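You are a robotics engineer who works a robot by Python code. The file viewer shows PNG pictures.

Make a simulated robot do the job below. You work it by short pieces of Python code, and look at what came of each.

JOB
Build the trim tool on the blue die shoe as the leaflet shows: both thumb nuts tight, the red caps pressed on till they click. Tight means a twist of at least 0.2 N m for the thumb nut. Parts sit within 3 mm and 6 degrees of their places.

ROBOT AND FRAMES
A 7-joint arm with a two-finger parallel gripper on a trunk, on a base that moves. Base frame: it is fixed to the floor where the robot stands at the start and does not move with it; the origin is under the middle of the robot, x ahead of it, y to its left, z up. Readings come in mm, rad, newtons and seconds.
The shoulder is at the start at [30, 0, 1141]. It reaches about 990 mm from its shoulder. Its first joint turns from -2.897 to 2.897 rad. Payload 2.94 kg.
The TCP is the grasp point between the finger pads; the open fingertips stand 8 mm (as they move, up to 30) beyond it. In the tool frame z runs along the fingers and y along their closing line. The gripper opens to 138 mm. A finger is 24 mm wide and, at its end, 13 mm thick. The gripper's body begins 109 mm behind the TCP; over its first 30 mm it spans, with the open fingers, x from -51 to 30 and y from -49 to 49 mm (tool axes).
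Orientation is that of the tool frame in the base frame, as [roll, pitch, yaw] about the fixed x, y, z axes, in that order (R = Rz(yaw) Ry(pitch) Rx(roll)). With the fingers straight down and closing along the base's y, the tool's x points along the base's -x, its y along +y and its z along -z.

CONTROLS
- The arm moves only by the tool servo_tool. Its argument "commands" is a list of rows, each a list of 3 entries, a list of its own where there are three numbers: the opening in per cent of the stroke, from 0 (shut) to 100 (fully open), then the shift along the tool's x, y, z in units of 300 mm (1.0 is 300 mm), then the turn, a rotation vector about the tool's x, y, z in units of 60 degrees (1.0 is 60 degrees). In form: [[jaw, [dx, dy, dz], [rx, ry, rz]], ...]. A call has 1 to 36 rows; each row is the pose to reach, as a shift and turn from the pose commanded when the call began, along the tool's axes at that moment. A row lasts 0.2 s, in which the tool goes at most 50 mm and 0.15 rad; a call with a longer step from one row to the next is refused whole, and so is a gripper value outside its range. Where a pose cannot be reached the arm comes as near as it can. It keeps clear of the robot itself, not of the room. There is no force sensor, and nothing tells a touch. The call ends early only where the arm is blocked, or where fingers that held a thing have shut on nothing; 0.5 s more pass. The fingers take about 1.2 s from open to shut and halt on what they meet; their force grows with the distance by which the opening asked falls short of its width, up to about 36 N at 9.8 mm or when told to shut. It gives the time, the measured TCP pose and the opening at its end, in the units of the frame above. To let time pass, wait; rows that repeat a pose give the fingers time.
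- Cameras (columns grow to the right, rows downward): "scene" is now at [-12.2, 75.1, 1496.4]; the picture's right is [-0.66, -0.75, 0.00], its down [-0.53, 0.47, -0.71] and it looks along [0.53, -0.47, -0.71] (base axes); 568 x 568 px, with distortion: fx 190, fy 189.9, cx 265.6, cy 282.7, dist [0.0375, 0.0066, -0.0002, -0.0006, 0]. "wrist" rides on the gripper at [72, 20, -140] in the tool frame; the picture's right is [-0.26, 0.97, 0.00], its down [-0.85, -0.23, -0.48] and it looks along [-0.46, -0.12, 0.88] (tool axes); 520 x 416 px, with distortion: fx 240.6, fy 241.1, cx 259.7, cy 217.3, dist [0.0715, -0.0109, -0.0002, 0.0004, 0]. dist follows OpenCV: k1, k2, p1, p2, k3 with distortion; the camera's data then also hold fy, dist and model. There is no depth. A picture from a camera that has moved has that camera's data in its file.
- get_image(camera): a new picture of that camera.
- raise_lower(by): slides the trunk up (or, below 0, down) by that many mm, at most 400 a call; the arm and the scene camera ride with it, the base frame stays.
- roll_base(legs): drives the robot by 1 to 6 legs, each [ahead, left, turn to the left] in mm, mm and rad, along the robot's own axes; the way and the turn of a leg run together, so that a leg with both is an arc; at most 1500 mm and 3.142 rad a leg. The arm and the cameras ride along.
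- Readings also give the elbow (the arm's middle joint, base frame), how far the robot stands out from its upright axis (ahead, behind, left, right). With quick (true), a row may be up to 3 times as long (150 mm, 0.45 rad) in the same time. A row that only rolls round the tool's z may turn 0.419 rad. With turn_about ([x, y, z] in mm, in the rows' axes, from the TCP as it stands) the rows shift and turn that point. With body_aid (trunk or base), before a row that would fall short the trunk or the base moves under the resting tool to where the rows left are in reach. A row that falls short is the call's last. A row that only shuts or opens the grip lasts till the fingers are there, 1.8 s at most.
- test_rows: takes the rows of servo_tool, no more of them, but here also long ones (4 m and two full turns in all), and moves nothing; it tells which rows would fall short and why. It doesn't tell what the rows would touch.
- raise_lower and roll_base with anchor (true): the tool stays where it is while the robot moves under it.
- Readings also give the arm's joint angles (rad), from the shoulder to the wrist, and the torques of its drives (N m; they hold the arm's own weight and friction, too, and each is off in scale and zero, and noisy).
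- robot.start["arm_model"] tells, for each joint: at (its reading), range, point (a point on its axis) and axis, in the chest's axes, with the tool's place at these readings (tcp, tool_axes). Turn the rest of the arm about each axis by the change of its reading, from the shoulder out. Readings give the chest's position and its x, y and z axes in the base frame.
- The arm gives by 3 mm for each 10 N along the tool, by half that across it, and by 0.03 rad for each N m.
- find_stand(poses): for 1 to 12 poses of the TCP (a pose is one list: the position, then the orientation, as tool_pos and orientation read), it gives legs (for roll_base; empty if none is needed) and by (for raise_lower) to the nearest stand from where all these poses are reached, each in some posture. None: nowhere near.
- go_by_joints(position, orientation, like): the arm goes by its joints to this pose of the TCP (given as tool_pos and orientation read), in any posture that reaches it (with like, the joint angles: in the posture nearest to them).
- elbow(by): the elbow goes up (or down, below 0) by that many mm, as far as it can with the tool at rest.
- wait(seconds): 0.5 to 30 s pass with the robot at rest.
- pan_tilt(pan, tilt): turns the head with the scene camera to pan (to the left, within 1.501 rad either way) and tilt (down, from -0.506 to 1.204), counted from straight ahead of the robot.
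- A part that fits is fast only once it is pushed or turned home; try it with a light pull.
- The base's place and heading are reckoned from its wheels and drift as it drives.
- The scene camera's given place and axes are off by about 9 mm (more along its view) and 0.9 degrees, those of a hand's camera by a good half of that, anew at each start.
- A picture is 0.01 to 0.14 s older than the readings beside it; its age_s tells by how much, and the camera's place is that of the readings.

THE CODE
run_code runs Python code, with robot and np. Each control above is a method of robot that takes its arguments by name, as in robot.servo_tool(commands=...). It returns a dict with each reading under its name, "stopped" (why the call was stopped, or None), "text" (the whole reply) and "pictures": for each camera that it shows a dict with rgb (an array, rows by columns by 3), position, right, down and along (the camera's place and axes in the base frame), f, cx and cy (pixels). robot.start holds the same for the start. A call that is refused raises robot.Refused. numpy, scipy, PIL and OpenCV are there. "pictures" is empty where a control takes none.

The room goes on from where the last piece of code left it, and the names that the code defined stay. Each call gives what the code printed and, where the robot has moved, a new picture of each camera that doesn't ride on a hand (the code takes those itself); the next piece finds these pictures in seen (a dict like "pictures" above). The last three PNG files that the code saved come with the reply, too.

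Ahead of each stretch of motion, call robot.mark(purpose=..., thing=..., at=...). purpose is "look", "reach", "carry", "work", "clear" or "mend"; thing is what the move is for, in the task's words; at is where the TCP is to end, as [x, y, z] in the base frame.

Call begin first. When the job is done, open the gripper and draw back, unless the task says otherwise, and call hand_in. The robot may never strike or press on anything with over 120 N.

Request:
begin()

```text
The code runs in /workdir/runs/start0.
time_s: 0.0
tool_pos: [86.4, -319.4, 1147.6]
orientation: [-3.14, 0.001, -3.141]
gripper_width: 138.0
joint angles: [-0.356, -0.84, -1.084, 2.046, -0.719, 1.576, -0.548]
joint torques: [0.25, 10.77, 5.2, -5.4, 0.03, 0.09, 0.08]
elbow: [-199.5, -118.1, 1393.9]
trunk travel left (down, up): [-361.0, 92.0]
robot x, y, heading: [1.4, 1.6, -0.004]
stands out: [283.0, 283.0, 283.0, 412.0]
chest position: [0.9, -0.3, 1141.9]
chest axes: [[1.0, 0.0, 0.0], [0.0, 1.0, 0.0], [0.0, 0.0, 1.0]]
head pan, tilt: [-0.724, 0.784]
at 0 s; pictures: scene
```

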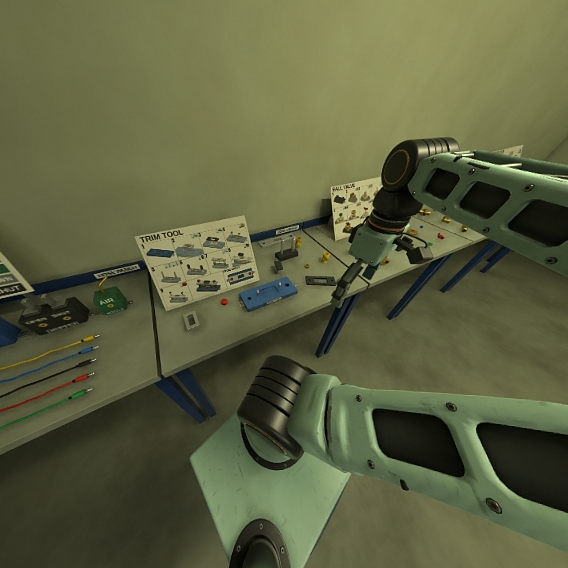

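```python
import cv2, json
from PIL import Image
print({k:(v if k!='pictures' else list(v)) for k,v in robot.start.items()})
p=robot.start['pictures']['scene']
print({k:v for k,v in p.items() if k!='rgb'})
im=p['rgb']
def crop(im,x0,y0,x1,y1,s,name):
    Image.fromarray(cv2.resize(im[y0:y1,x0:x1],None,fx=s,fy=s,interpolation=cv2.INTER_CUBIC)).save(name)
crop(im,120,200,360,350,5,'a.png')
w=robot.get_image(camera='wrist')
print(w['text'])
Image.fromarray(w['pictures']['wrist']['rgb']).save('w.png')
```

```text
{'stopped': None, 'text': 'time_s: 0.0\ntool_pos: [86.4, -319.4, 1147.6]\norientation: [-3.14, 0.001, -3.141]\ngripper_width: 138.0\njoint angles: [-0.356, -0.84, -1.084, 2.046, -0.719, 1.576, -0.548]\njoint torques: [0.25, 10.77, 5.2, -5.4, 0.03, 0.09, 0.08]\nelbow: [-199.5, -118.1, 1393.9]\ntrunk travel left (down, up): [-361.0, 92.0]\nrobot x, y, heading: [1.4, 1.6, -0.004]\nstands out: [283.0, 283.0, 283.0, 412.0]\nchest position: [0.9, -0.3, 1141.9]\nchest axes: [[1.0, 0.0, 0.0], [0.0, 1.0, 0.0], [0.0, 0.0, 1.0]]\nhead pan, tilt: [-0.724, 0.784]', 'time_s': 0.0, 'tool_pos': [86.4, -319.4, 1147.6], 'orientation': [-3.14, 0.001, -3.141], 'gripper_width': 138.0, 'joint angles': [-0.356, -0.84, -1.084, 2.046, -0.719, 1.576, -0.548], 'joint torques': [0.25, 10.77, 5.2, -5.4, 0.03, 0.09, 0.08], 'elbow': [-199.5, -118.1, 1393.9], 'trunk travel left (down, up)': [-361.0, 92.0], 'robot x, y, heading': [1.4, 1.6, -0.004], 'stands out': [283.0, 283.0, 283.0, 412.0], 'chest position': [0.9, -0.3, 1141.9], 'chest axes': [[1.0, 0.0, 0.0], [0.0, 1.0, 0.0], [0.0, 0.0, 1.0]], 'head pan, tilt': [-0.724, 0.784], 'pictures': ['scene', 'wrist'], 'arm_model': {'at': [-0.35657, -0.8402, -1.08333, 2.04587, -0.71838, 1.57568, -0.54734], 'range': [[-2.86234, 2.86234], [-1.46608, 2.05949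], [-2.56563, 2.56563], [0.03491, 2.56563], [-2.86234, 2.86234], [-2.00713, 2.00713], [-3.00197, 3.00197]], 'point': [[30.0, 0.0, -140.0], [30.0, 0.0, 0.0], [-45.4, -28.1, 72.1], [-200.7, -118.2, 252.2], [-116.9, -195.6, 278.5], [86.4, -319.5, 279.6], [86.4, -319.5, 209.6]], 'axis': [[0.0, 0.0, -1.0], [-0.3491, 0.9371, 0.0], [-0.6979, -0.26, 0.6673], [0.389, 0.6447, 0.6581], [0.854, -0.5203, 0.0049], [0.5203, 0.854, 0.0], [0.0, 0.0, -1.0]], 'slides': [False, False, False, False, False, False, False], 'tcp': [86.4, -319.5, 7.6], 'tool_axes': [[-1.0, 0.0, 0.0], [0.0, 1.0, 0.0], [0.0, 0.0, -1.0]]}}
{'position': array([ -12.2,   75.1, 1496.4]), 'right': array([-0.6627, -0.7489,  0.    ]), 'down': array([-0.5288,  0.4679, -0.7081]), 'along': array([ 0.5303, -0.4692, -0.7061]), 'f': 190.0, 'cx': 265.6, 'cy': 282.7, 'fy': 189.9, 'dist': array([ 0.0375,  0.0066, -0.0002, -0.0006,  0.    ]), 'model': 'radial', 'age_s': 0.05}
taken
at 0 s; pictures: a.png, w.png
```

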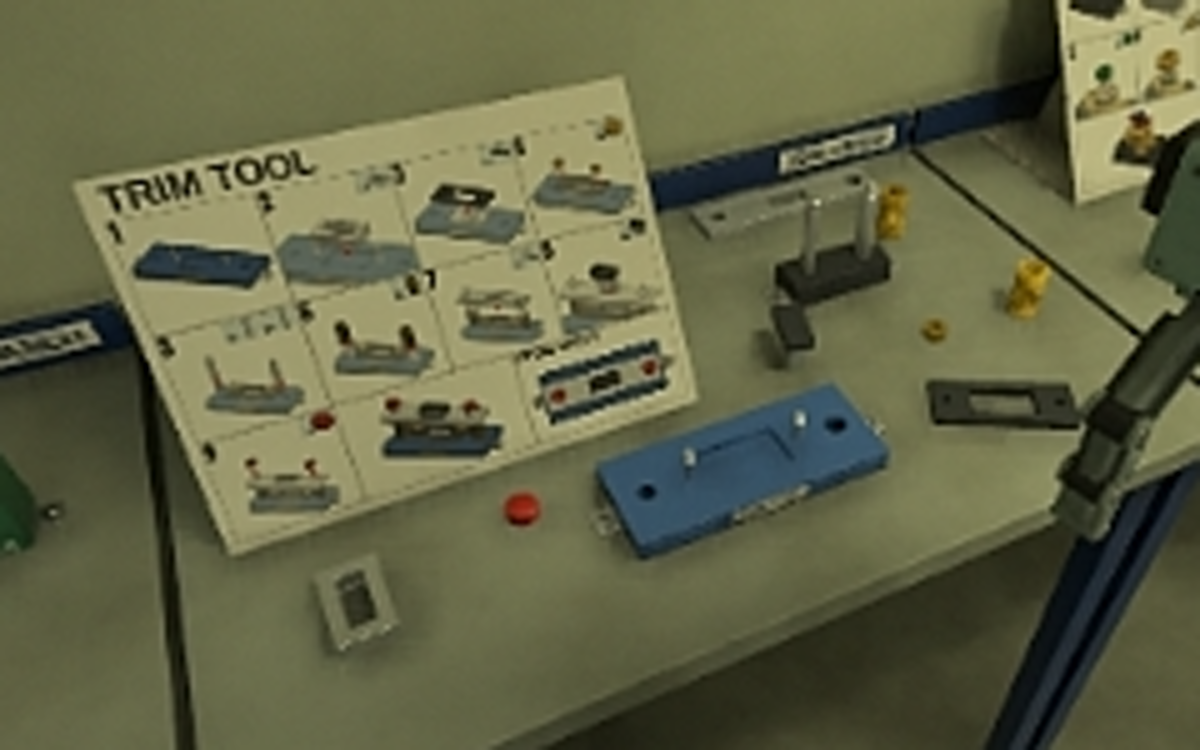

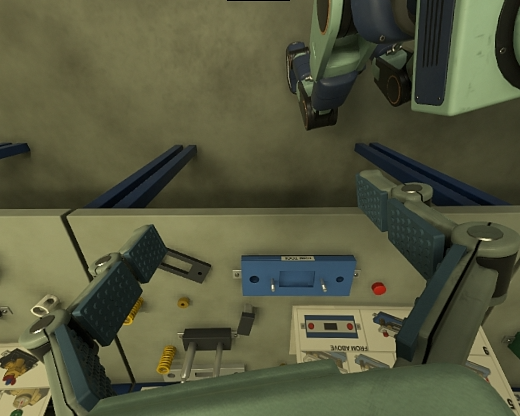

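```python
from scipy.spatial.transform import Rotation as Rot
def Kof(p): return np.array([[p['f'],0,p['cx']],[0,p.get('fy',p['f']),p['cy']],[0,0,1.]])
def Rc(p): return np.array([p['right'],p['down'],p['along']],float).T
def ray(p,uv):
    n=cv2.undistortPointsIter(np.array([[uv]],float),Kof(p),np.array(p['dist'],float),None,None,(3,100,1e-10))[0,0]
    d=Rc(p)@np.array([n[0],n[1],1.]); return np.array(p['position'],float),d/np.linalg.norm(d)
def onz(p,uv,z):
    o,d=ray(p,uv); return o+d*(z-o[2])/d[2]
def proj(p,P):
    P=np.atleast_2d(np.array(P,float)); Q=(P-np.array(p['position']))@Rc(p)
    x=Q[:,0]/Q[:,2]; y=Q[:,1]/Q[:,2]; k1,k2,p1,p2,k3=p['dist']; r2=x*x+y*y
    s=1+k1*r2+k2*r2**2+k3*r2**3
    xd=x*s+2*p1*x*y+p2*(r2+2*x*x); yd=y*s+p1*(r2+2*y*y)+2*p2*x*y
    return np.stack([p['f']*xd+p['cx'],p.get('fy',p['f'])*yd+p['cy']],1)
def tri(obs):
    A=np.zeros((3,3));b=np.zeros(3);L=[]
    for p,uv in obs:
        o,d=ray(p,uv);M=np.eye(3)-np.outer(d,d);A+=M;b+=M@o;L.append((o,M))
    X=np.linalg.solve(A,b); return X,[round(float(np.linalg.norm(M@(X-o))),2) for o,M in L]
def zoom(im,x0,y0,x1,y1,s,name,step=10,gain=1.0):
    c=cv2.resize(im[y0:y1,x0:x1],None,fx=s,fy=s,interpolation=cv2.INTER_CUBIC)
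    c=np.clip(c.astype(float)*gain,0,255).astype(np.uint8)
    c=cv2.copyMakeBorder(c,20,0,34,0,cv2.BORDER_CONSTANT,value=(255,255,255))
    for x in range((x0+step-1)//step*step,x1,step):
        X=int(round((x-x0+.5)*s-.5))+34; cv2.line(c,(X,13),(X,24),(255,0,0),1); cv2.putText(c,str(x),(X-12,11),0,.38,(0,0,0),1)
    for y in range((y0+step-1)//step*step,y1,step):
        Y=int(round((y-y0+.5)*s-.5))+20; cv2.line(c,(27,Y),(38,Y),(255,0,0),1); cv2.putText(c,str(y),(1,Y+4),0,.38,(0,0,0),1)
        for x in range((x0+step-1)//step*step,x1,step):
            X=int(round((x-x0+.5)*s-.5))+34; cv2.circle(c,(X,Y),1,(255,0,255),-1)
    Image.fromarray(c).save(name)
np.set_printoptions(precision=3,suppress=True,linewidth=160)
S0=robot.start['pictures']['scene']; W0=w['pictures']['wrist']
print({k:v for k,v in W0.items() if k!='rgb'})
zoom(W0['rgb'],110,230,410,400,5,'w.png',20,1.3)
zoom(S0['rgb'],170,225,350,345,8,'a.png',10,1.3)
```

```text
{'position': array([  14.4, -300.1, 1289.5]), 'right': array([0.261, 0.965, 0.001]), 'down': array([ 0.849, -0.23 ,  0.476]), 'along': array([ 0.46 , -0.124, -0.879]), 'f': 240.6, 'cx': 259.7, 'cy': 217.3, 'fy': 241.1, 'dist': array([ 0.071, -0.011, -0.   ,  0.   ,  0.   ]), 'model': 'radial', 'age_s': 0.027}
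at 0 s; pictures: w.png, a.png
```

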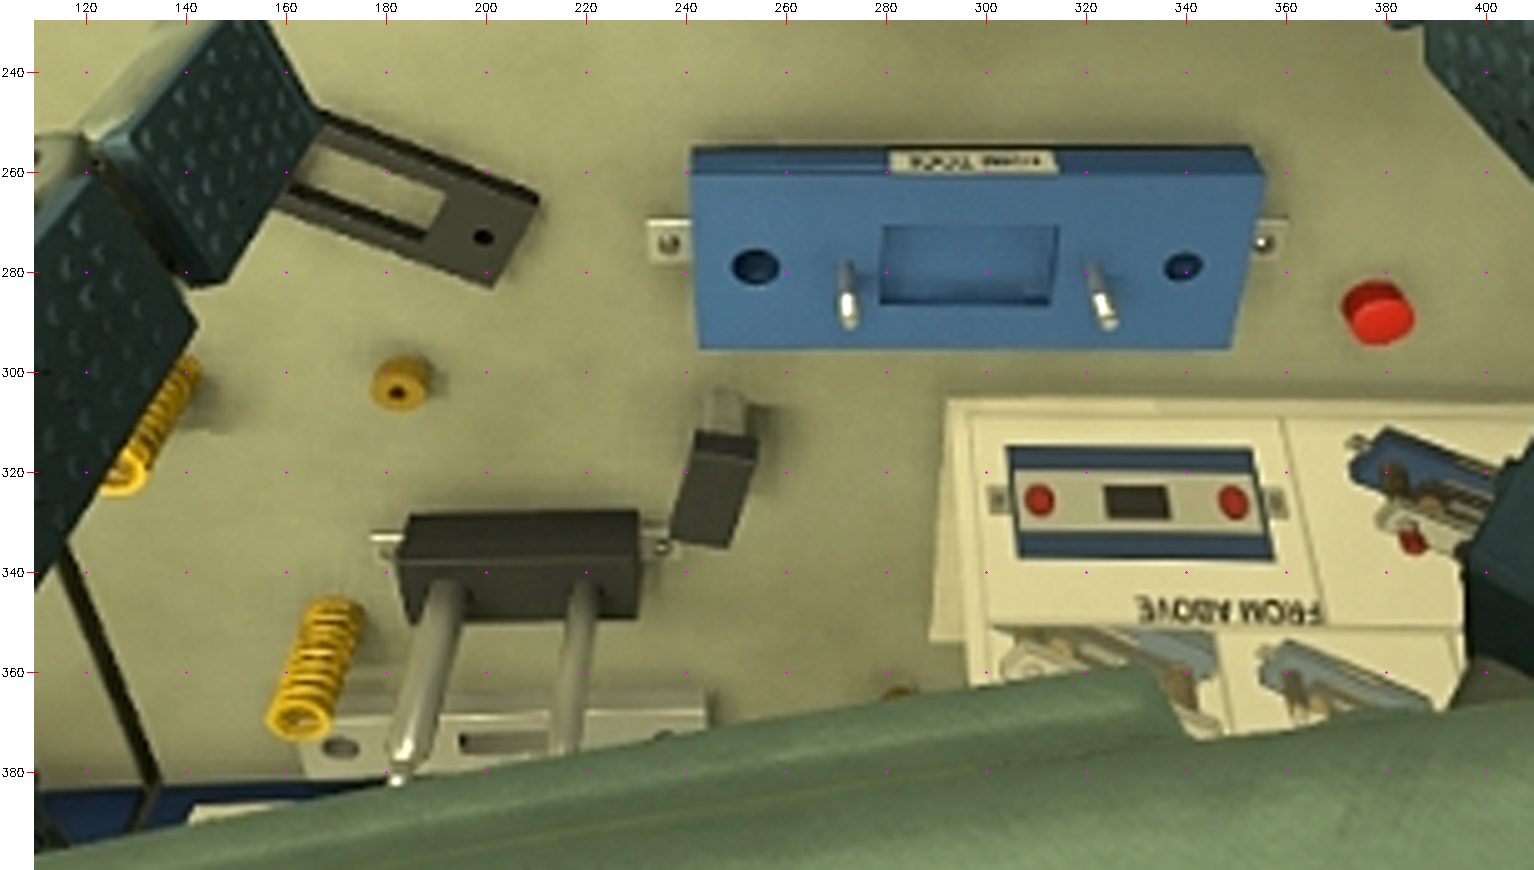

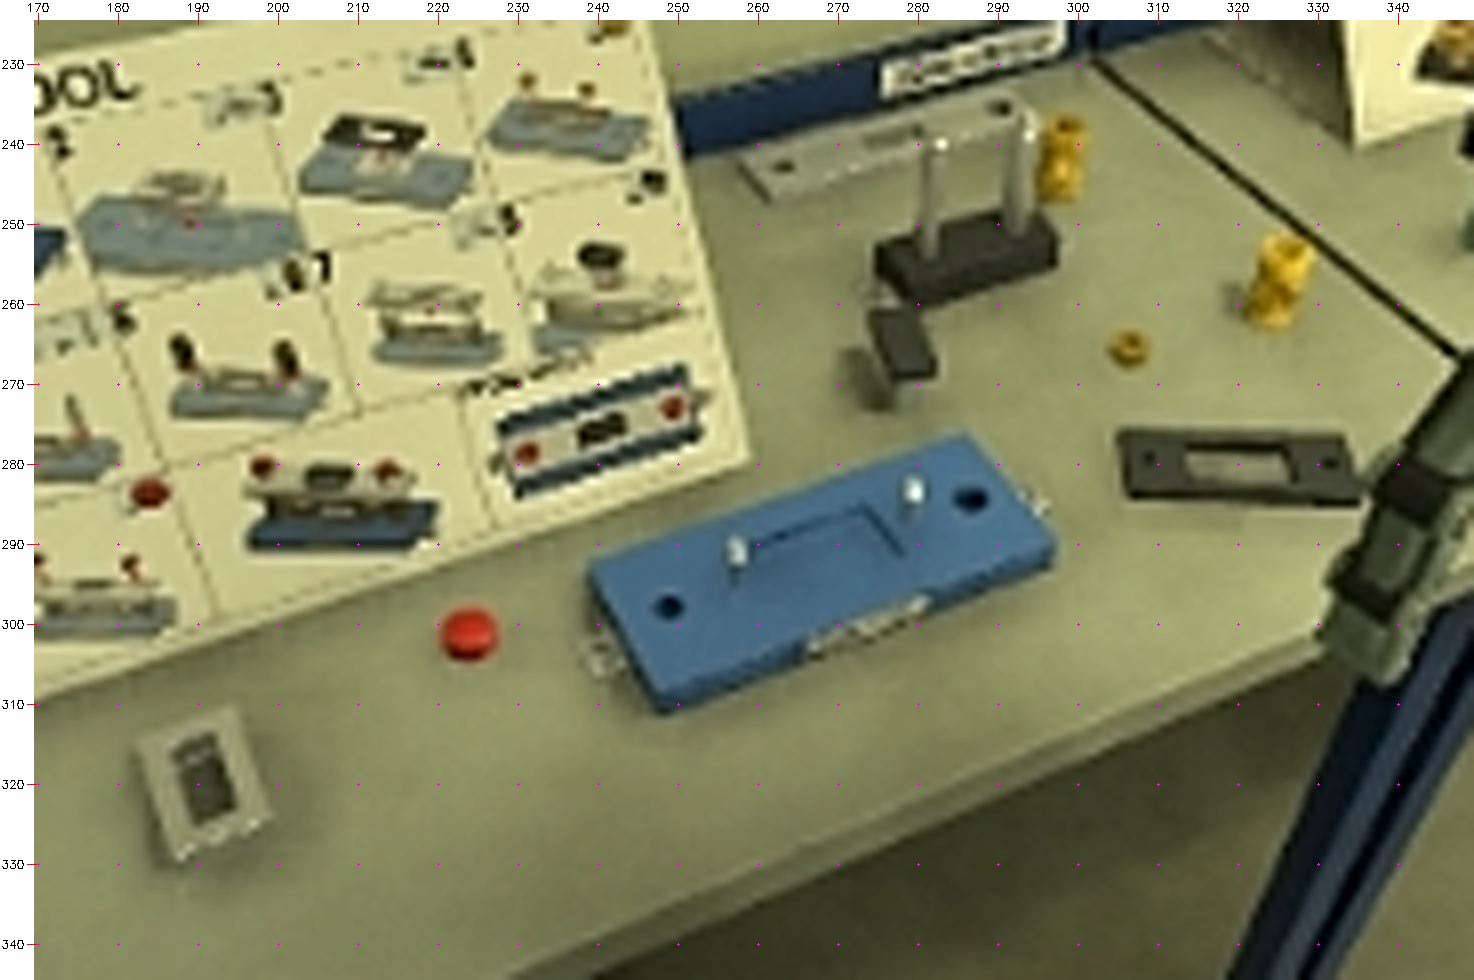

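```python
prs={'holeL':((248.7,297.8),(339.5,279)),'holeR':((286.6,284.3),(254,279)),'cap':((223.8,300.5),(379,289)),'nut':((306.5,265),(182.3,304)),
'shoe_backL':((238.5,292.5),(349,295)),'shoe_backR':((286,275.8),(242.5,295.3)),'strip_hole':((308.8,279.2),(199.5,273)),'spring2top':((298.5,237.7),(162.7,369.3)),'topplate_holeR':((290.3,235.5),(171,375))}
for k,(a,b) in prs.items(): print(k,*tri([(S0,a),(W0,b)]))
```

```text
holeL [ 437.903 -225.671  867.751] [0.94, 0.94]
holeR [ 393.993 -416.358  858.613] [0.72, 0.72]
cap [ 501.673 -139.103  859.275] [2.26, 2.26]
nut [ 440.744 -621.838  837.765] [3.23, 3.23]
shoe_backL [ 491.72  -210.348  868.76 ] [0.86, 0.86]
shoe_backR [ 438.267 -458.169  856.858] [0.73, 0.73]
strip_hole [ 361.582 -545.543  833.638] [1.2, 1.2]
spring2top [ 598.824 -726.742  891.862] [3.99, 3.99]
topplate_holeR [ 689.368 -757.519  853.385] [3.73, 3.73]
at 0 s; pictures: none, as the robot has not moved
```

```python
ZT=840
a=onz(W0,(75,214),ZT);b=onz(W0,(350,212),ZT);print(a,b,np.degrees(np.arctan2(*(b-a)[[0,1]])))
a=onz(S0,(162,374),ZT);b=onz(S0,(330,300.5),ZT);print(a,b,np.degrees(np.arctan2(*(a-b)[[0,1]])))
def topview(p,z,c,ang,w,h,s,name=None,gain=1.2,step=50):
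    # picture up = direction ang ; right = its right
    f=np.array([np.cos(ang),np.sin(ang),0]); r=np.array([np.sin(ang),-np.cos(ang),0])
    U,V=np.meshgrid((np.arange(int(w*s))+.5)/s-w/2,h/2-(np.arange(int(h*s))+.5)/s)
    P=np.array([c[0],c[1],z])+U[...,None]*r+V[...,None]*f
    uv=proj(p,P.reshape(-1,3)).reshape(*U.shape,2).astype(np.float32)
    o=cv2.remap(p['rgb'],uv[...,0],uv[...,1],cv2.INTER_CUBIC)
    o=np.clip(o*float(gain),0,255).astype(np.uint8)
    if name:
        q=o.copy()
        for u in np.arange(-(w//2//step)*step,w/2,step):
            for v in np.arange(-(h//2//step)*step,h/2,step):
                cv2.circle(q,(int((u+w/2)*s),int((h/2-v)*s)),1,(255,0,255),-1)
            cv2.putText(q,str(int(u)),(int((u+w/2)*s)-10,12),0,.4,(255,255,255),1)
        for v in np.arange(-(h//2//step)*step,h/2,step): cv2.putText(q,str(int(v)),(0,int((h/2-v)*s)+4),0,.4,(255,255,255),1)
        Image.fromarray(q).save(name)
    return o
ang=np.radians(-14.5)
topview(S0,ZT,(416,-321),ang,1200,700,1.2,'a.png');topview(W0,ZT,(416,-321),ang,1200,700,1.2,'w.png');
print(tri([(S0,(259,279)),(W0,(292.5,305.3))]))
```

```text
[ 143.498 -724.471  840.   ] [ 286.32 -178.91  840.  ] 14.670223371089488
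[388.715 170.328 840.   ] [ 206.44  -501.503  840.   ] 15.179620870403223
(array([ 515.21 , -348.203,  847.943]), [0.43, 0.43])
at 0 s; pictures: a.png, w.png
```

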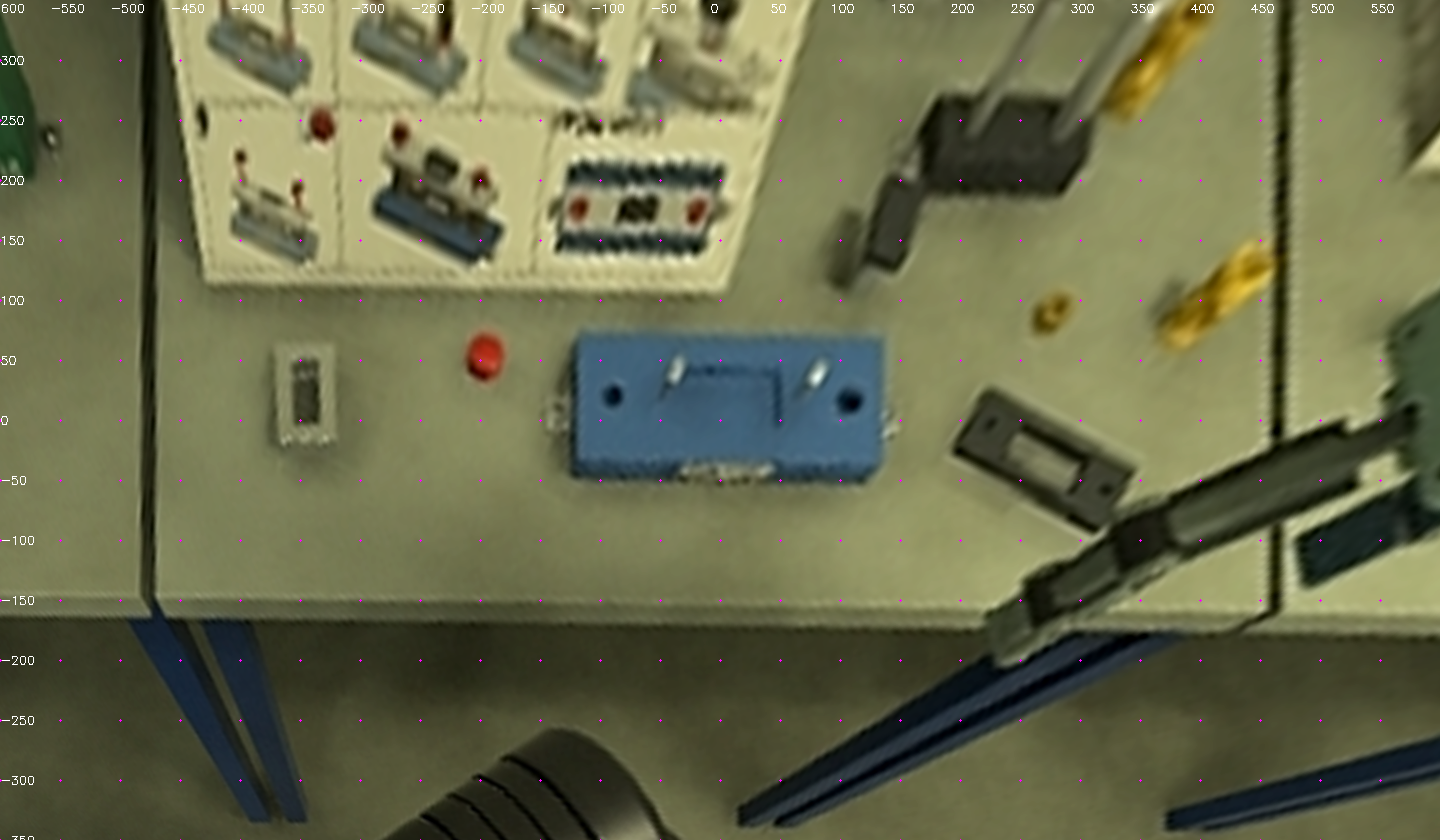

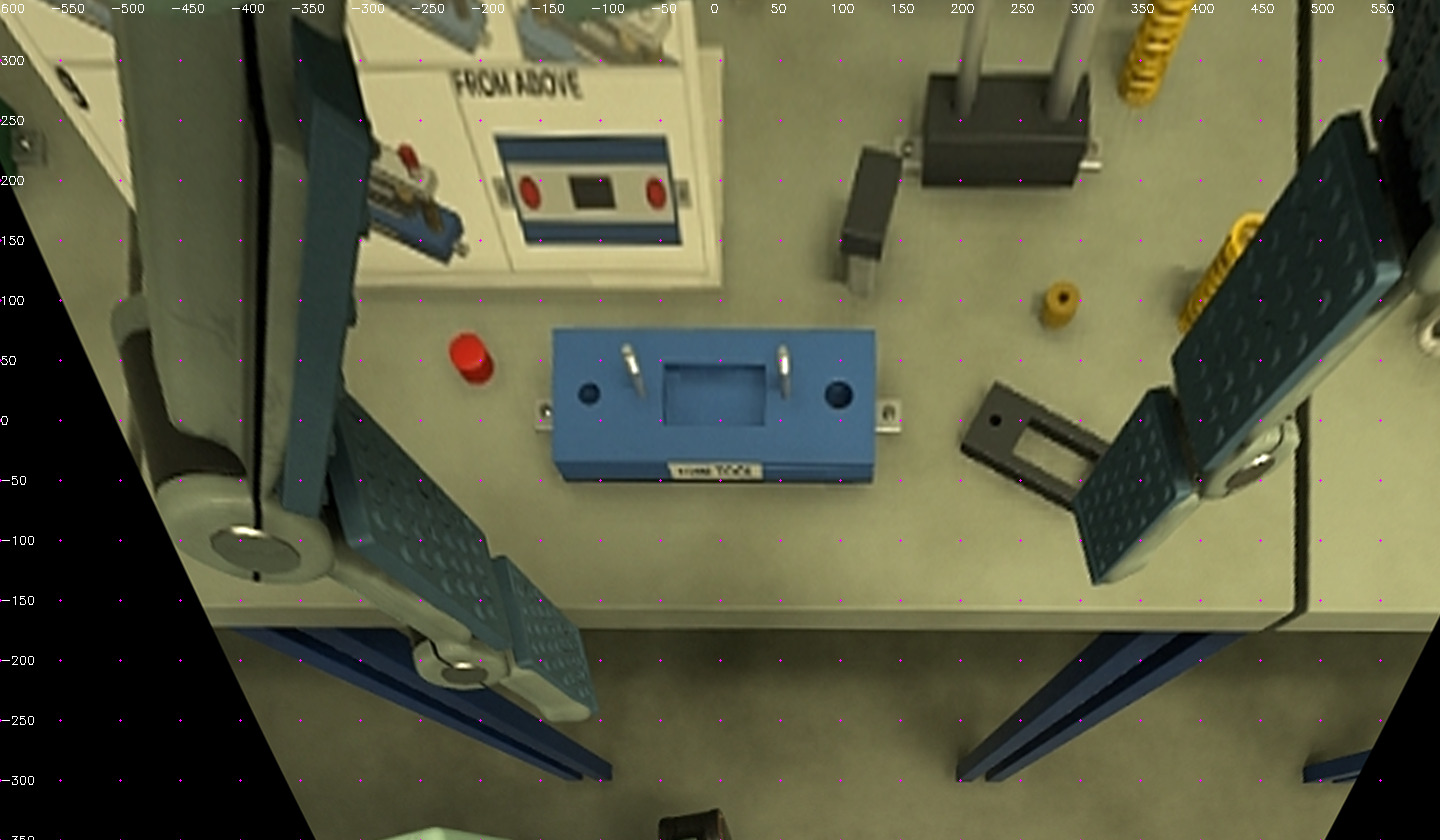

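```python
zoom(W0['rgb'],260,0,520,160,5,'w.png',20,1.3)
zoom(S0['rgb'],160,340,420,568,4,'a.png',20,1.3)
print(tri([(S0,(350,475)),(W0,(420,115))]))
C0=np.array([416,-321,0.]);fv=np.array([np.cos(ang),np.sin(ang),0]); ru=np.array([np.sin(ang),-np.cos(ang),0])
def T(u,v,z): return C0+u*ru+v*fv+np.array([0,0,z])
def UV(P): P=np.array(P,float); return np.array([(P-C0)@ru,(P-C0)@fv,P[2]])
for n,p,uv,z in [('plateL',S0,(263.3,242.7),852),('plateR',S0,(290.3,235.5),852),('plateR',W0,(171,375),852),('nut2',W0,(282,364),842),('die',S0,(190.5,319),860),('leafTL',S0,(135,236),1000),('leafTR',S0,(244,215),1000)]:
    print(n,UV(onz(p,uv,z)))
o=[np.pi,0,np.pi+ang]
for pts in ([(-345,20,870),(0,0,900)],[(-345,20,870),(0,0,900),(390,80,900),(345,280,900)],[(0,0,900),(390,80,900),(345,280,900),(240,380,870),(30,380,870)],[(-345,20,870),(0,0,900),(390,80,900),(345,280,900),(240,380,870),(30,380,870)]):
    r=robot.find_stand(poses=[list(T(*q))+o for q in pts]); print(r['text'])
```

```text
(array([  -7.255,  -93.353, 1015.565]), [108.77, 108.77])
plateL [161.036 375.159 852.   ]
plateR [350.926 370.251 852.   ]
plateR [358.57  383.309 852.   ]
nut2 [ 20.762 355.492 842.   ]
die [-343.44    8.43  860.  ]
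leafTL [-462.062  493.981 1000.   ]
leafTR [  88.57   473.643 1000.   ]
legs: []
by: 0.0
legs: [[225.0, -375.0, 0.0]]
by: -200.0
legs: [[225.0, -375.0, 0.0]]
by: -200.0
legs: [[225.0, -375.0, 0.0]]
by: -200.0
at 0 s; pictures: scene, w.png, a.png
```

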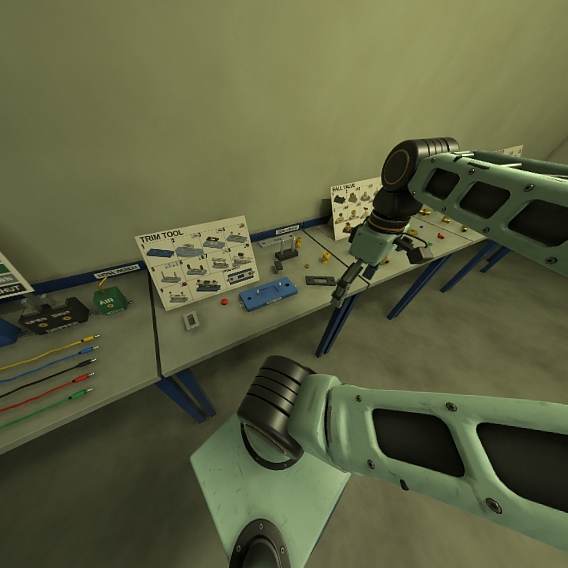

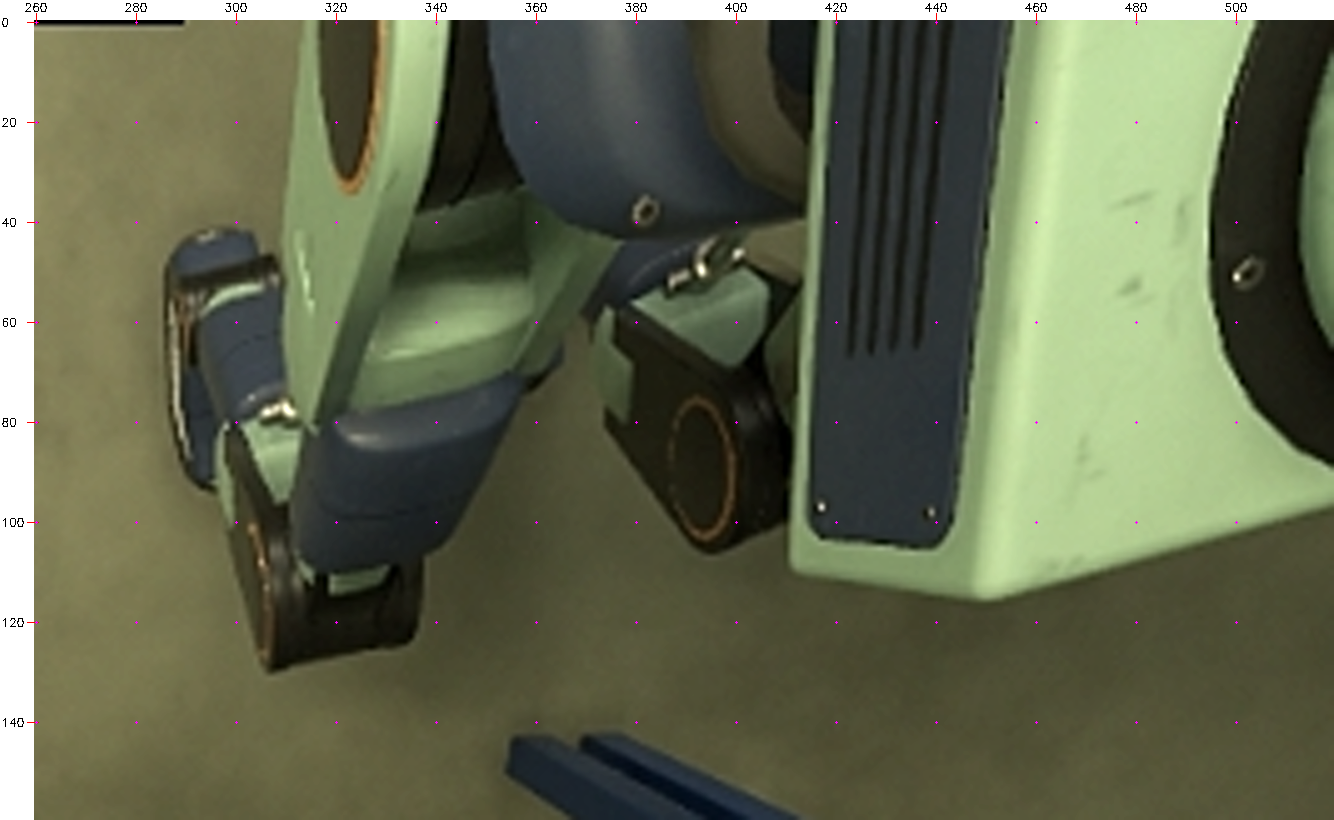

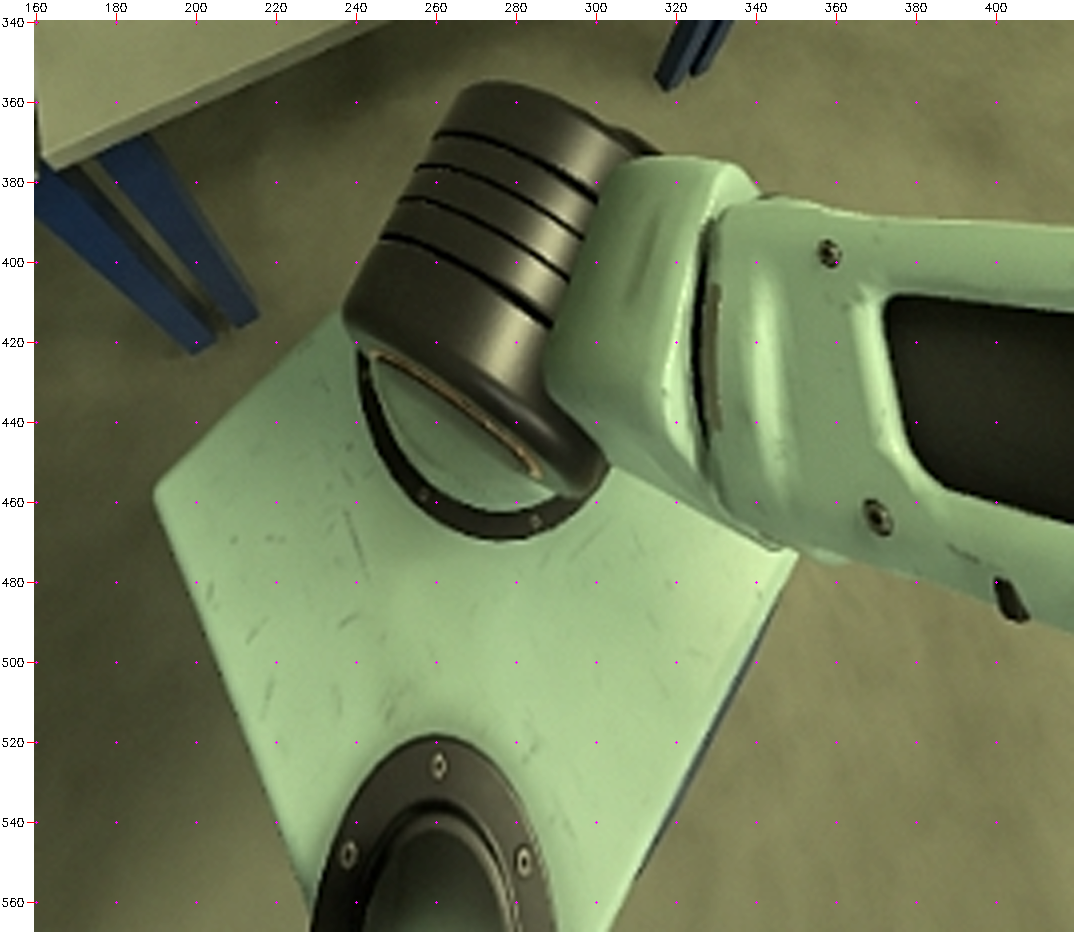

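```python
for z in (1000,990,980): print(z,onz(W0,(451,115),z),onz(S0,(191,458),z),onz(S0,(350,475),z))
for z in (900,880,860,840): print('bottom',onz(W0,(411,110),z))
for z in (840,800,750,700): print('hip',onz(W0,(380,43),z),onz(W0,(323,34),z))
for z in (600,500,400,300): print('knee',onz(W0,(320,127),z),onz(W0,(395,106),z),onz(W0,(335,78),z))
print('foot',onz(W0,(295,93),0),onz(W0,(295,42),0))
print('bench legs',UV(onz(S0,(205,420),0)),UV(onz(S0,(321,356),0)))
zoom(S0['rgb'],300,200,460,330,8,'a.png',10,1.3)
```

```text
1000 [  99.254 -110.551 1000.   ] [ 103.424  159.957 1000.   ] [-105.546  -44.56  1000.   ]
990 [ 102.185 -104.003  990.   ] [105.753 161.666 990.   ] [-107.426  -46.97   990.   ]
980 [105.116 -97.456 980.   ] [108.082 163.375 980.   ] [-109.307  -49.381  980.   ]
bottom [105.609 -98.669 900.   ]
bottom [110.292 -88.326 880.   ]
bottom [114.975 -77.982 860.   ]
bottom [119.659 -67.639 840.   ]
hip [  13.528 -115.336  840.   ] [ -20.473 -194.383  840.   ]
hip [ 13.451 -98.894 800.   ] [ -23.576 -184.976  800.   ]
hip [ 13.354 -78.342 750.   ] [ -27.455 -173.217  750.   ]
hip [ 13.257 -57.789 700.   ] [ -31.334 -161.457  700.   ]
knee [ 152.011 -169.587  600.   ] [154.957  18.296 600.   ] [  51.643 -120.12   600.   ]
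knee [ 171.969 -150.658  500.   ] [175.342  64.474 500.   ] [ 57.045 -94.017 500.   ]
knee [ 191.927 -131.729  400.   ] [195.728 110.652 400.   ] [ 62.446 -67.914 400.   ]
knee [ 211.885 -112.801  300.   ] [216.113 156.83  300.   ] [ 67.847 -41.811 300.   ]
foot [  92.405 -148.746    0.   ] [ -91.991 -114.474    0.   ]
bench legs [-501.845 -106.549    0.   ] [ 422.78  -117.537    0.   ]
at 0 s; pictures: a.png
```

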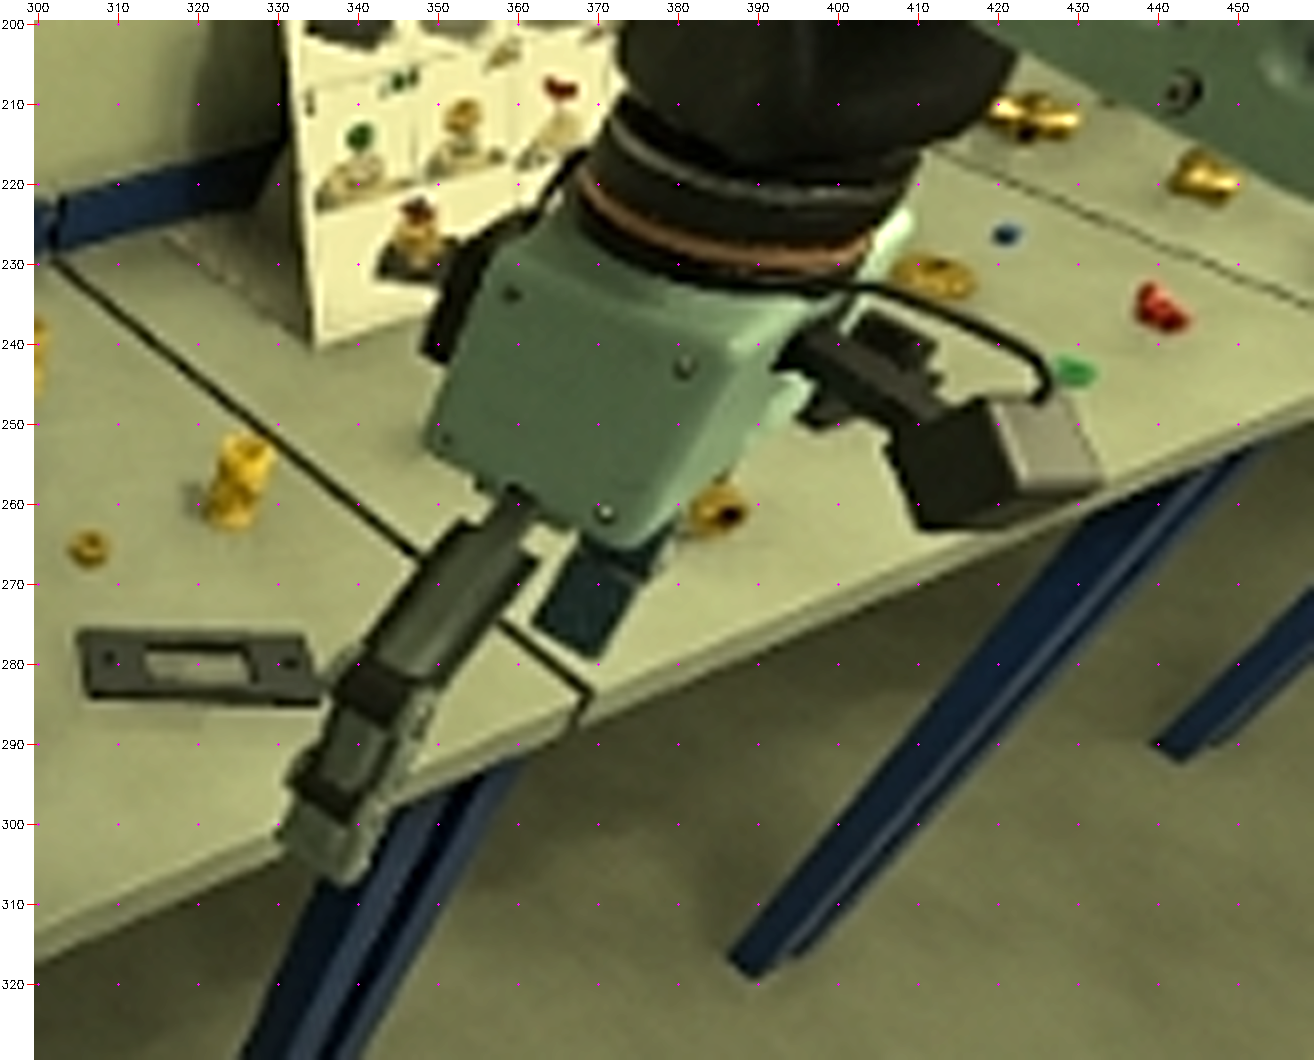

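```python
ang=np.radians(-14.8); fv=np.array([np.cos(ang),np.sin(ang),0]); ru=np.array([np.sin(ang),-np.cos(ang),0])
tg=T(130,-322,0)[:2]; th=ang
V=np.array([[np.sin(th),-(1-np.cos(th))],[1-np.cos(th),np.sin(th)]])/th
leg=np.linalg.solve(V,tg); print(tg,leg)
Rz=Rot.from_euler('z',th).as_matrix()
robot.mark(purpose='reach',thing='blue die shoe and its parts on the bench',at=list(map(float,Rz@np.array([86.4,-319.4,1147.6])+np.r_[tg,0])))
r=robot.roll_base(legs=[[float(leg[0]),float(leg[1]),float(th)]]); print(r['text'])
robot.mark(purpose='look',thing='leaflet and parts on the bench',at=r['tool_pos'])
r=robot.pan_tilt(pan=0.15,tilt=0.92); print(r['text'])
W1=robot.get_image(camera='wrist')['pictures']['wrist']; Image.fromarray(W1['rgb']).save('w.png')
```

```text
[  71.475 -364.434] [ 118.145 -353.174]
time_s: 3.5
tool_pos: [70.1, -692.3, 1149.5]
orientation: [3.139, 0.0, 2.879]
gripper_width: 138.0
joint angles: [-0.358, -0.84, -1.084, 2.046, -0.717, 1.576, -0.548]
joint torques: [0.17, 11.31, 5.18, -5.31, 0.08, 0.19, 0.06]
elbow: [-156.3, -422.7, 1394.0]
trunk travel left (down, up): [-361.0, 92.0]
robot x, y, heading: [72.2, -357.1, -0.259]
stands out: [283.0, 283.0, 283.0, 413.0]
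chest position: [69.2, -360.4, 1141.0]
chest axes: [[0.9657, -0.2598, -0.0003], [0.2598, 0.9657, 0.0009], [0.0, -0.0009, 1.0]]
head pan, tilt: [-0.724, 0.784]
time_s: 5.1
tool_pos: [69.4, -690.0, 1148.6]
orientation: [3.141, 0.0, 2.881]
gripper_width: 138.0
joint angles: [-0.356, -0.84, -1.084, 2.046, -0.719, 1.576, -0.548]
joint torques: [0.22, 10.85, 5.14, -5.23, 0.03, 0.14, 0.07]
elbow: [-156.3, -422.7, 1394.0]
trunk travel left (down, up): [-361.0, 92.0]
robot x, y, heading: [72.3, -356.8, -0.258]
stands out: [283.0, 283.0, 283.0, 412.0]
chest position: [70.3, -359.4, 1141.7]
chest axes: [[0.9657, -0.2596, 0.0], [0.2596, 0.9657, 0.0], [0.0, 0.0, 1.0]]
head pan, tilt: [0.15, 0.918]
at 5 s; pictures: scene, w.png
```

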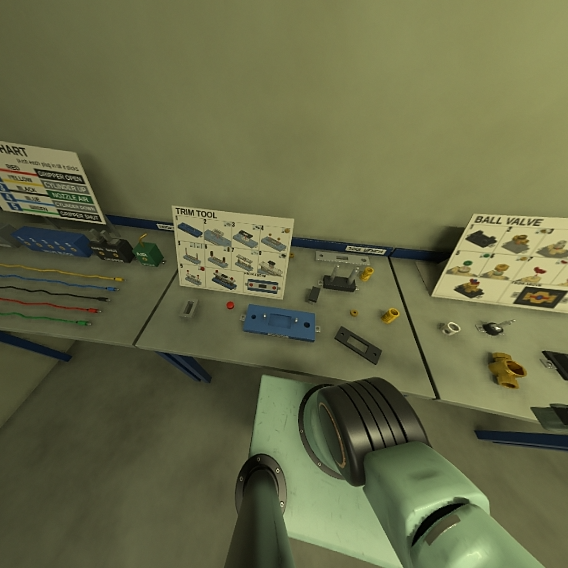

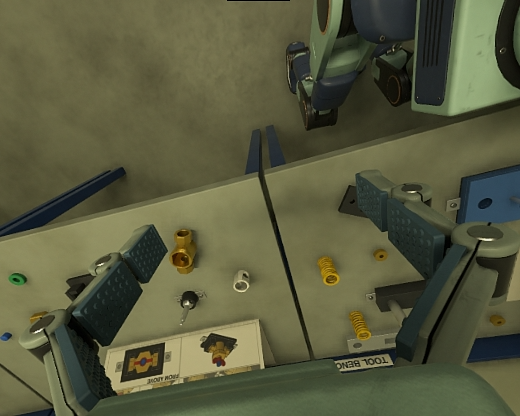

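```python
S1=seen['scene']; print({k:v for k,v in S1.items() if k!='rgb'})
def grab(cam,n=4):
    ps=[robot.get_image(camera=cam)['pictures'][cam] for _ in range(n)]
    p=dict(ps[-1]); p['rgb']=np.mean([q['rgb'].astype(float) for q in ps],0).round().astype(np.uint8)
    p['spread']=np.ptp([q['position'] for q in ps],axis=0)
    return p
S1=grab('scene',6); W1=grab('wrist',4); print(S1['spread'],W1['spread'])
r=robot.get_image(camera='wrist'); print(r.keys())
zoom(S1['rgb'],160,195,410,375,6,'a.png',20,1.3)
zoom(W1['rgb'],420,280,520,380,8,'w.png',10,1.5)
```

```text
{'position': array([ 109.5, -217.7, 1484.7]), 'right': array([-0.112, -0.994,  0.   ]), 'down': array([-0.79 ,  0.089, -0.607]), 'along': array([ 0.603, -0.068, -0.795]), 'f': 190.0, 'cx': 265.6, 'cy': 282.7, 'fy': 189.9, 'dist': array([ 0.037,  0.007, -0.   , -0.001,  0.   ]), 'model': 'radial', 'age_s': 0.028}
[0. 0. 0.] [0. 0. 0.]
dict_keys(['stopped', 'text', 'taken', 'pictures'])
at 5 s; pictures: a.png, w.png
```

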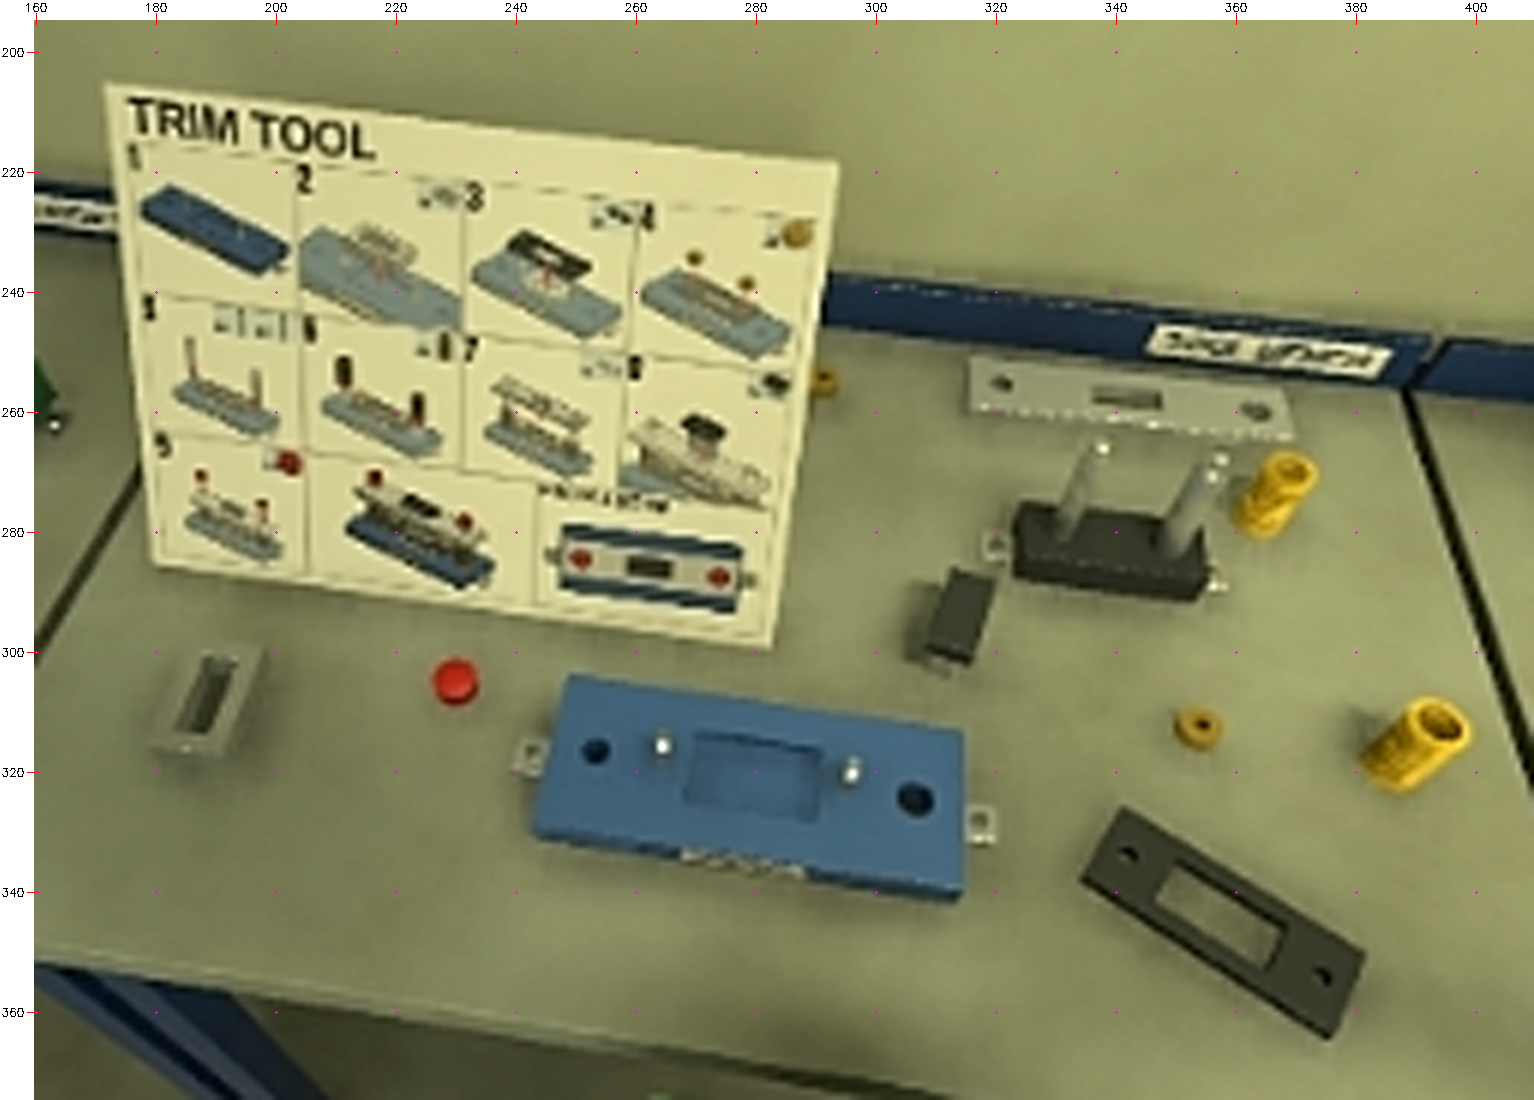

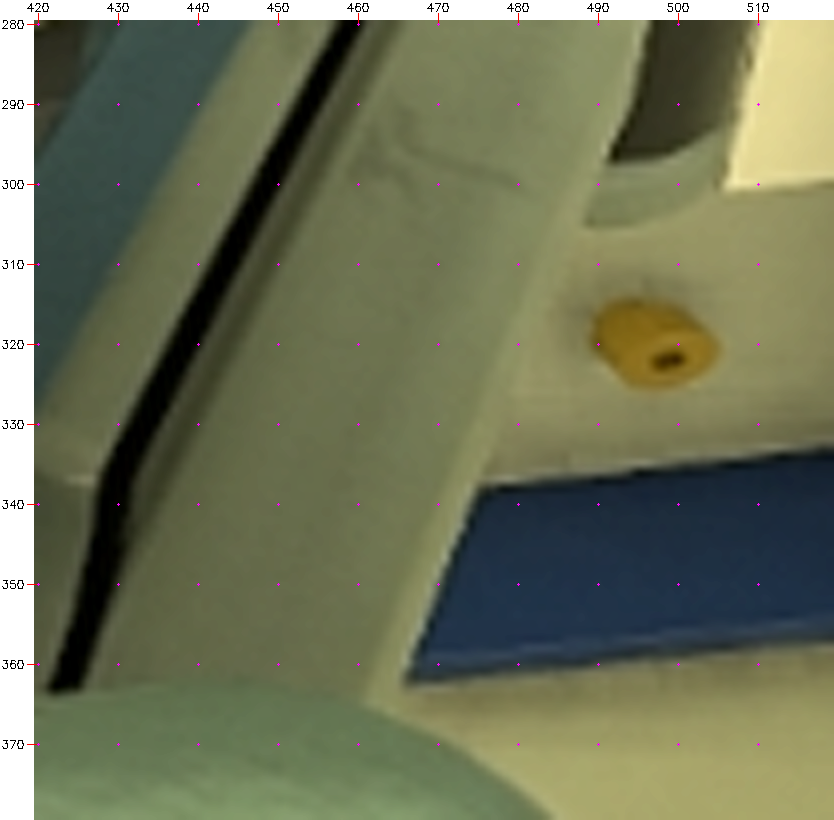

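```python
print(r['taken'])
AM=robot.start['arm_model']
def fk(q,chest=None,CA=None):
    pts=[np.array(p,float) for p in AM['point']]; ax=[np.array(a,float)/np.linalg.norm(a) for a in AM['axis']]
    R=np.eye(3);t=np.zeros(3);P=[];A=[]
    for i in range(7):
        P.append(R@pts[i]+t);A.append(R@ax[i])
        Ri=Rot.from_rotvec(ax[i]*(q[i]-AM['at'][i])).as_matrix()
        t=t+R@(pts[i]-Ri@pts[i]);R=R@Ri
    p=R@np.array(AM['tcp'])+t; Rt=R@np.array(AM['tool_axes'],float).T
    if chest is not None:
        M=np.array(CA).T; c=np.array(chest); return M@p+c,M@Rt,[M@x+c for x in P],[M@a for a in A]
    return p,Rt,P,A
np.set_printoptions(precision=4)
for p in (robot.start['pictures']['wrist'],W0,W1): print(p['position'],p['right'],p['down'],p['along'])
q=[-0.356, -0.84, -1.084, 2.046, -0.719, 1.576, -0.548]
p,Rt,P,A=fk(q,[70.3, -359.4, 1141.7],[[0.9657, -0.2596, 0.0], [0.2596, 0.9657, 0.0], [0.0, 0.0, 1.0]])
print(p,p+Rt@np.array([72,20,-140]),P[3])
print(Rt.T@Rc(W1)); print(np.diag([-1,1,-1.])@Rc(W0))
np.set_printoptions(precision=2)
for n,o in {'leafTL':[(S0,(134.5,235.8)),(S1,(171.5,205))],'leafTR':[(S0,(244.3,214.7)),(S1,(293.8,218.3))],'leafBR':[(S0,(259,279)),(S1,(282.5,299.3))],'leafBL':[(S0,(166,310.7)),(S1,(179.8,285.5))],
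 'nut2':[(S1,(291.3,254)),(W1,(498.7,322))],'holeL':[(S0,(248.7,297.8)),(S1,(253.4,316.4)),(W0,(339.5,279))],'holeR':[(S0,(286.6,284.3)),(S1,(306.6,324.5)),(W0,(254,279))],
 'die1':[(S0,(194,310.3)),(S1,(198,299.2))],'die2':[(S0,(182,315)),(S1,(187,298.3))],'die3':[(S0,(187,329)),(S1,(179.3,315.3))],'die4':[(S0,(199.3,324))  ,(S1,(190.5,316.8))]}.items():
    X,e=tri(o);print(n,UV(X),e)
```

```text
[  14.4 -300.1 1289.5] [0.2614 0.9653 0.0006] [ 0.8489 -0.2302  0.4759] [ 0.4595 -0.1238 -0.8795]
[  14.4 -300.1 1289.5] [0.2614 0.9653 0.0006] [ 0.8489 -0.2302  0.4759] [ 0.4595 -0.1238 -0.8795]
[   5.3 -654.  1288.5] [0.5029 0.8644 0.    ] [ 0.7604 -0.4424  0.4754] [ 0.4109 -0.2391 -0.8798]
[  70.2916 -690.3617 1149.1184] [   6.1014 -652.3883 1289.1951] [-154.1938 -421.3068 1393.9364]
[[-0.261  -0.8487 -0.4598]
 [ 0.9654 -0.2296 -0.1242]
 [-0.0002 -0.4763  0.8793]]
[[-0.2614 -0.8489 -0.4595]
 [ 0.9653 -0.2302 -0.1238]
 [-0.0006 -0.4759  0.8795]]
leafTL [-412.72  213.57 1136.91] [1.12, 1.12]
leafTR [ -10.93  202.11 1136.65] [0.79, 0.79]
leafBR [-15.85  61.56 889.63] [1.86, 1.86]
leafBL [-417.38   68.56  884.93] [0.45, 0.45]
nut2 [  4.26 338.92 860.26] [3.94, 3.94]
holeL [-101.75  -13.41  876.63] [3.46, 9.61, 7.74]
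holeR [ 87.02 -15.35 875.74] [2.86, 11.15, 10.57]
die1 [-319.53   11.69  895.98] [0.21, 0.21]
die2 [-364.66   14.3   889.55] [1.17, 1.17]
die3 [-359.12  -59.25  894.58] [0.16, 0.16]
die4 [-315.43  -63.03  901.64] [0.69, 0.69]
at 5 s; pictures: none, as the robot has not moved
```

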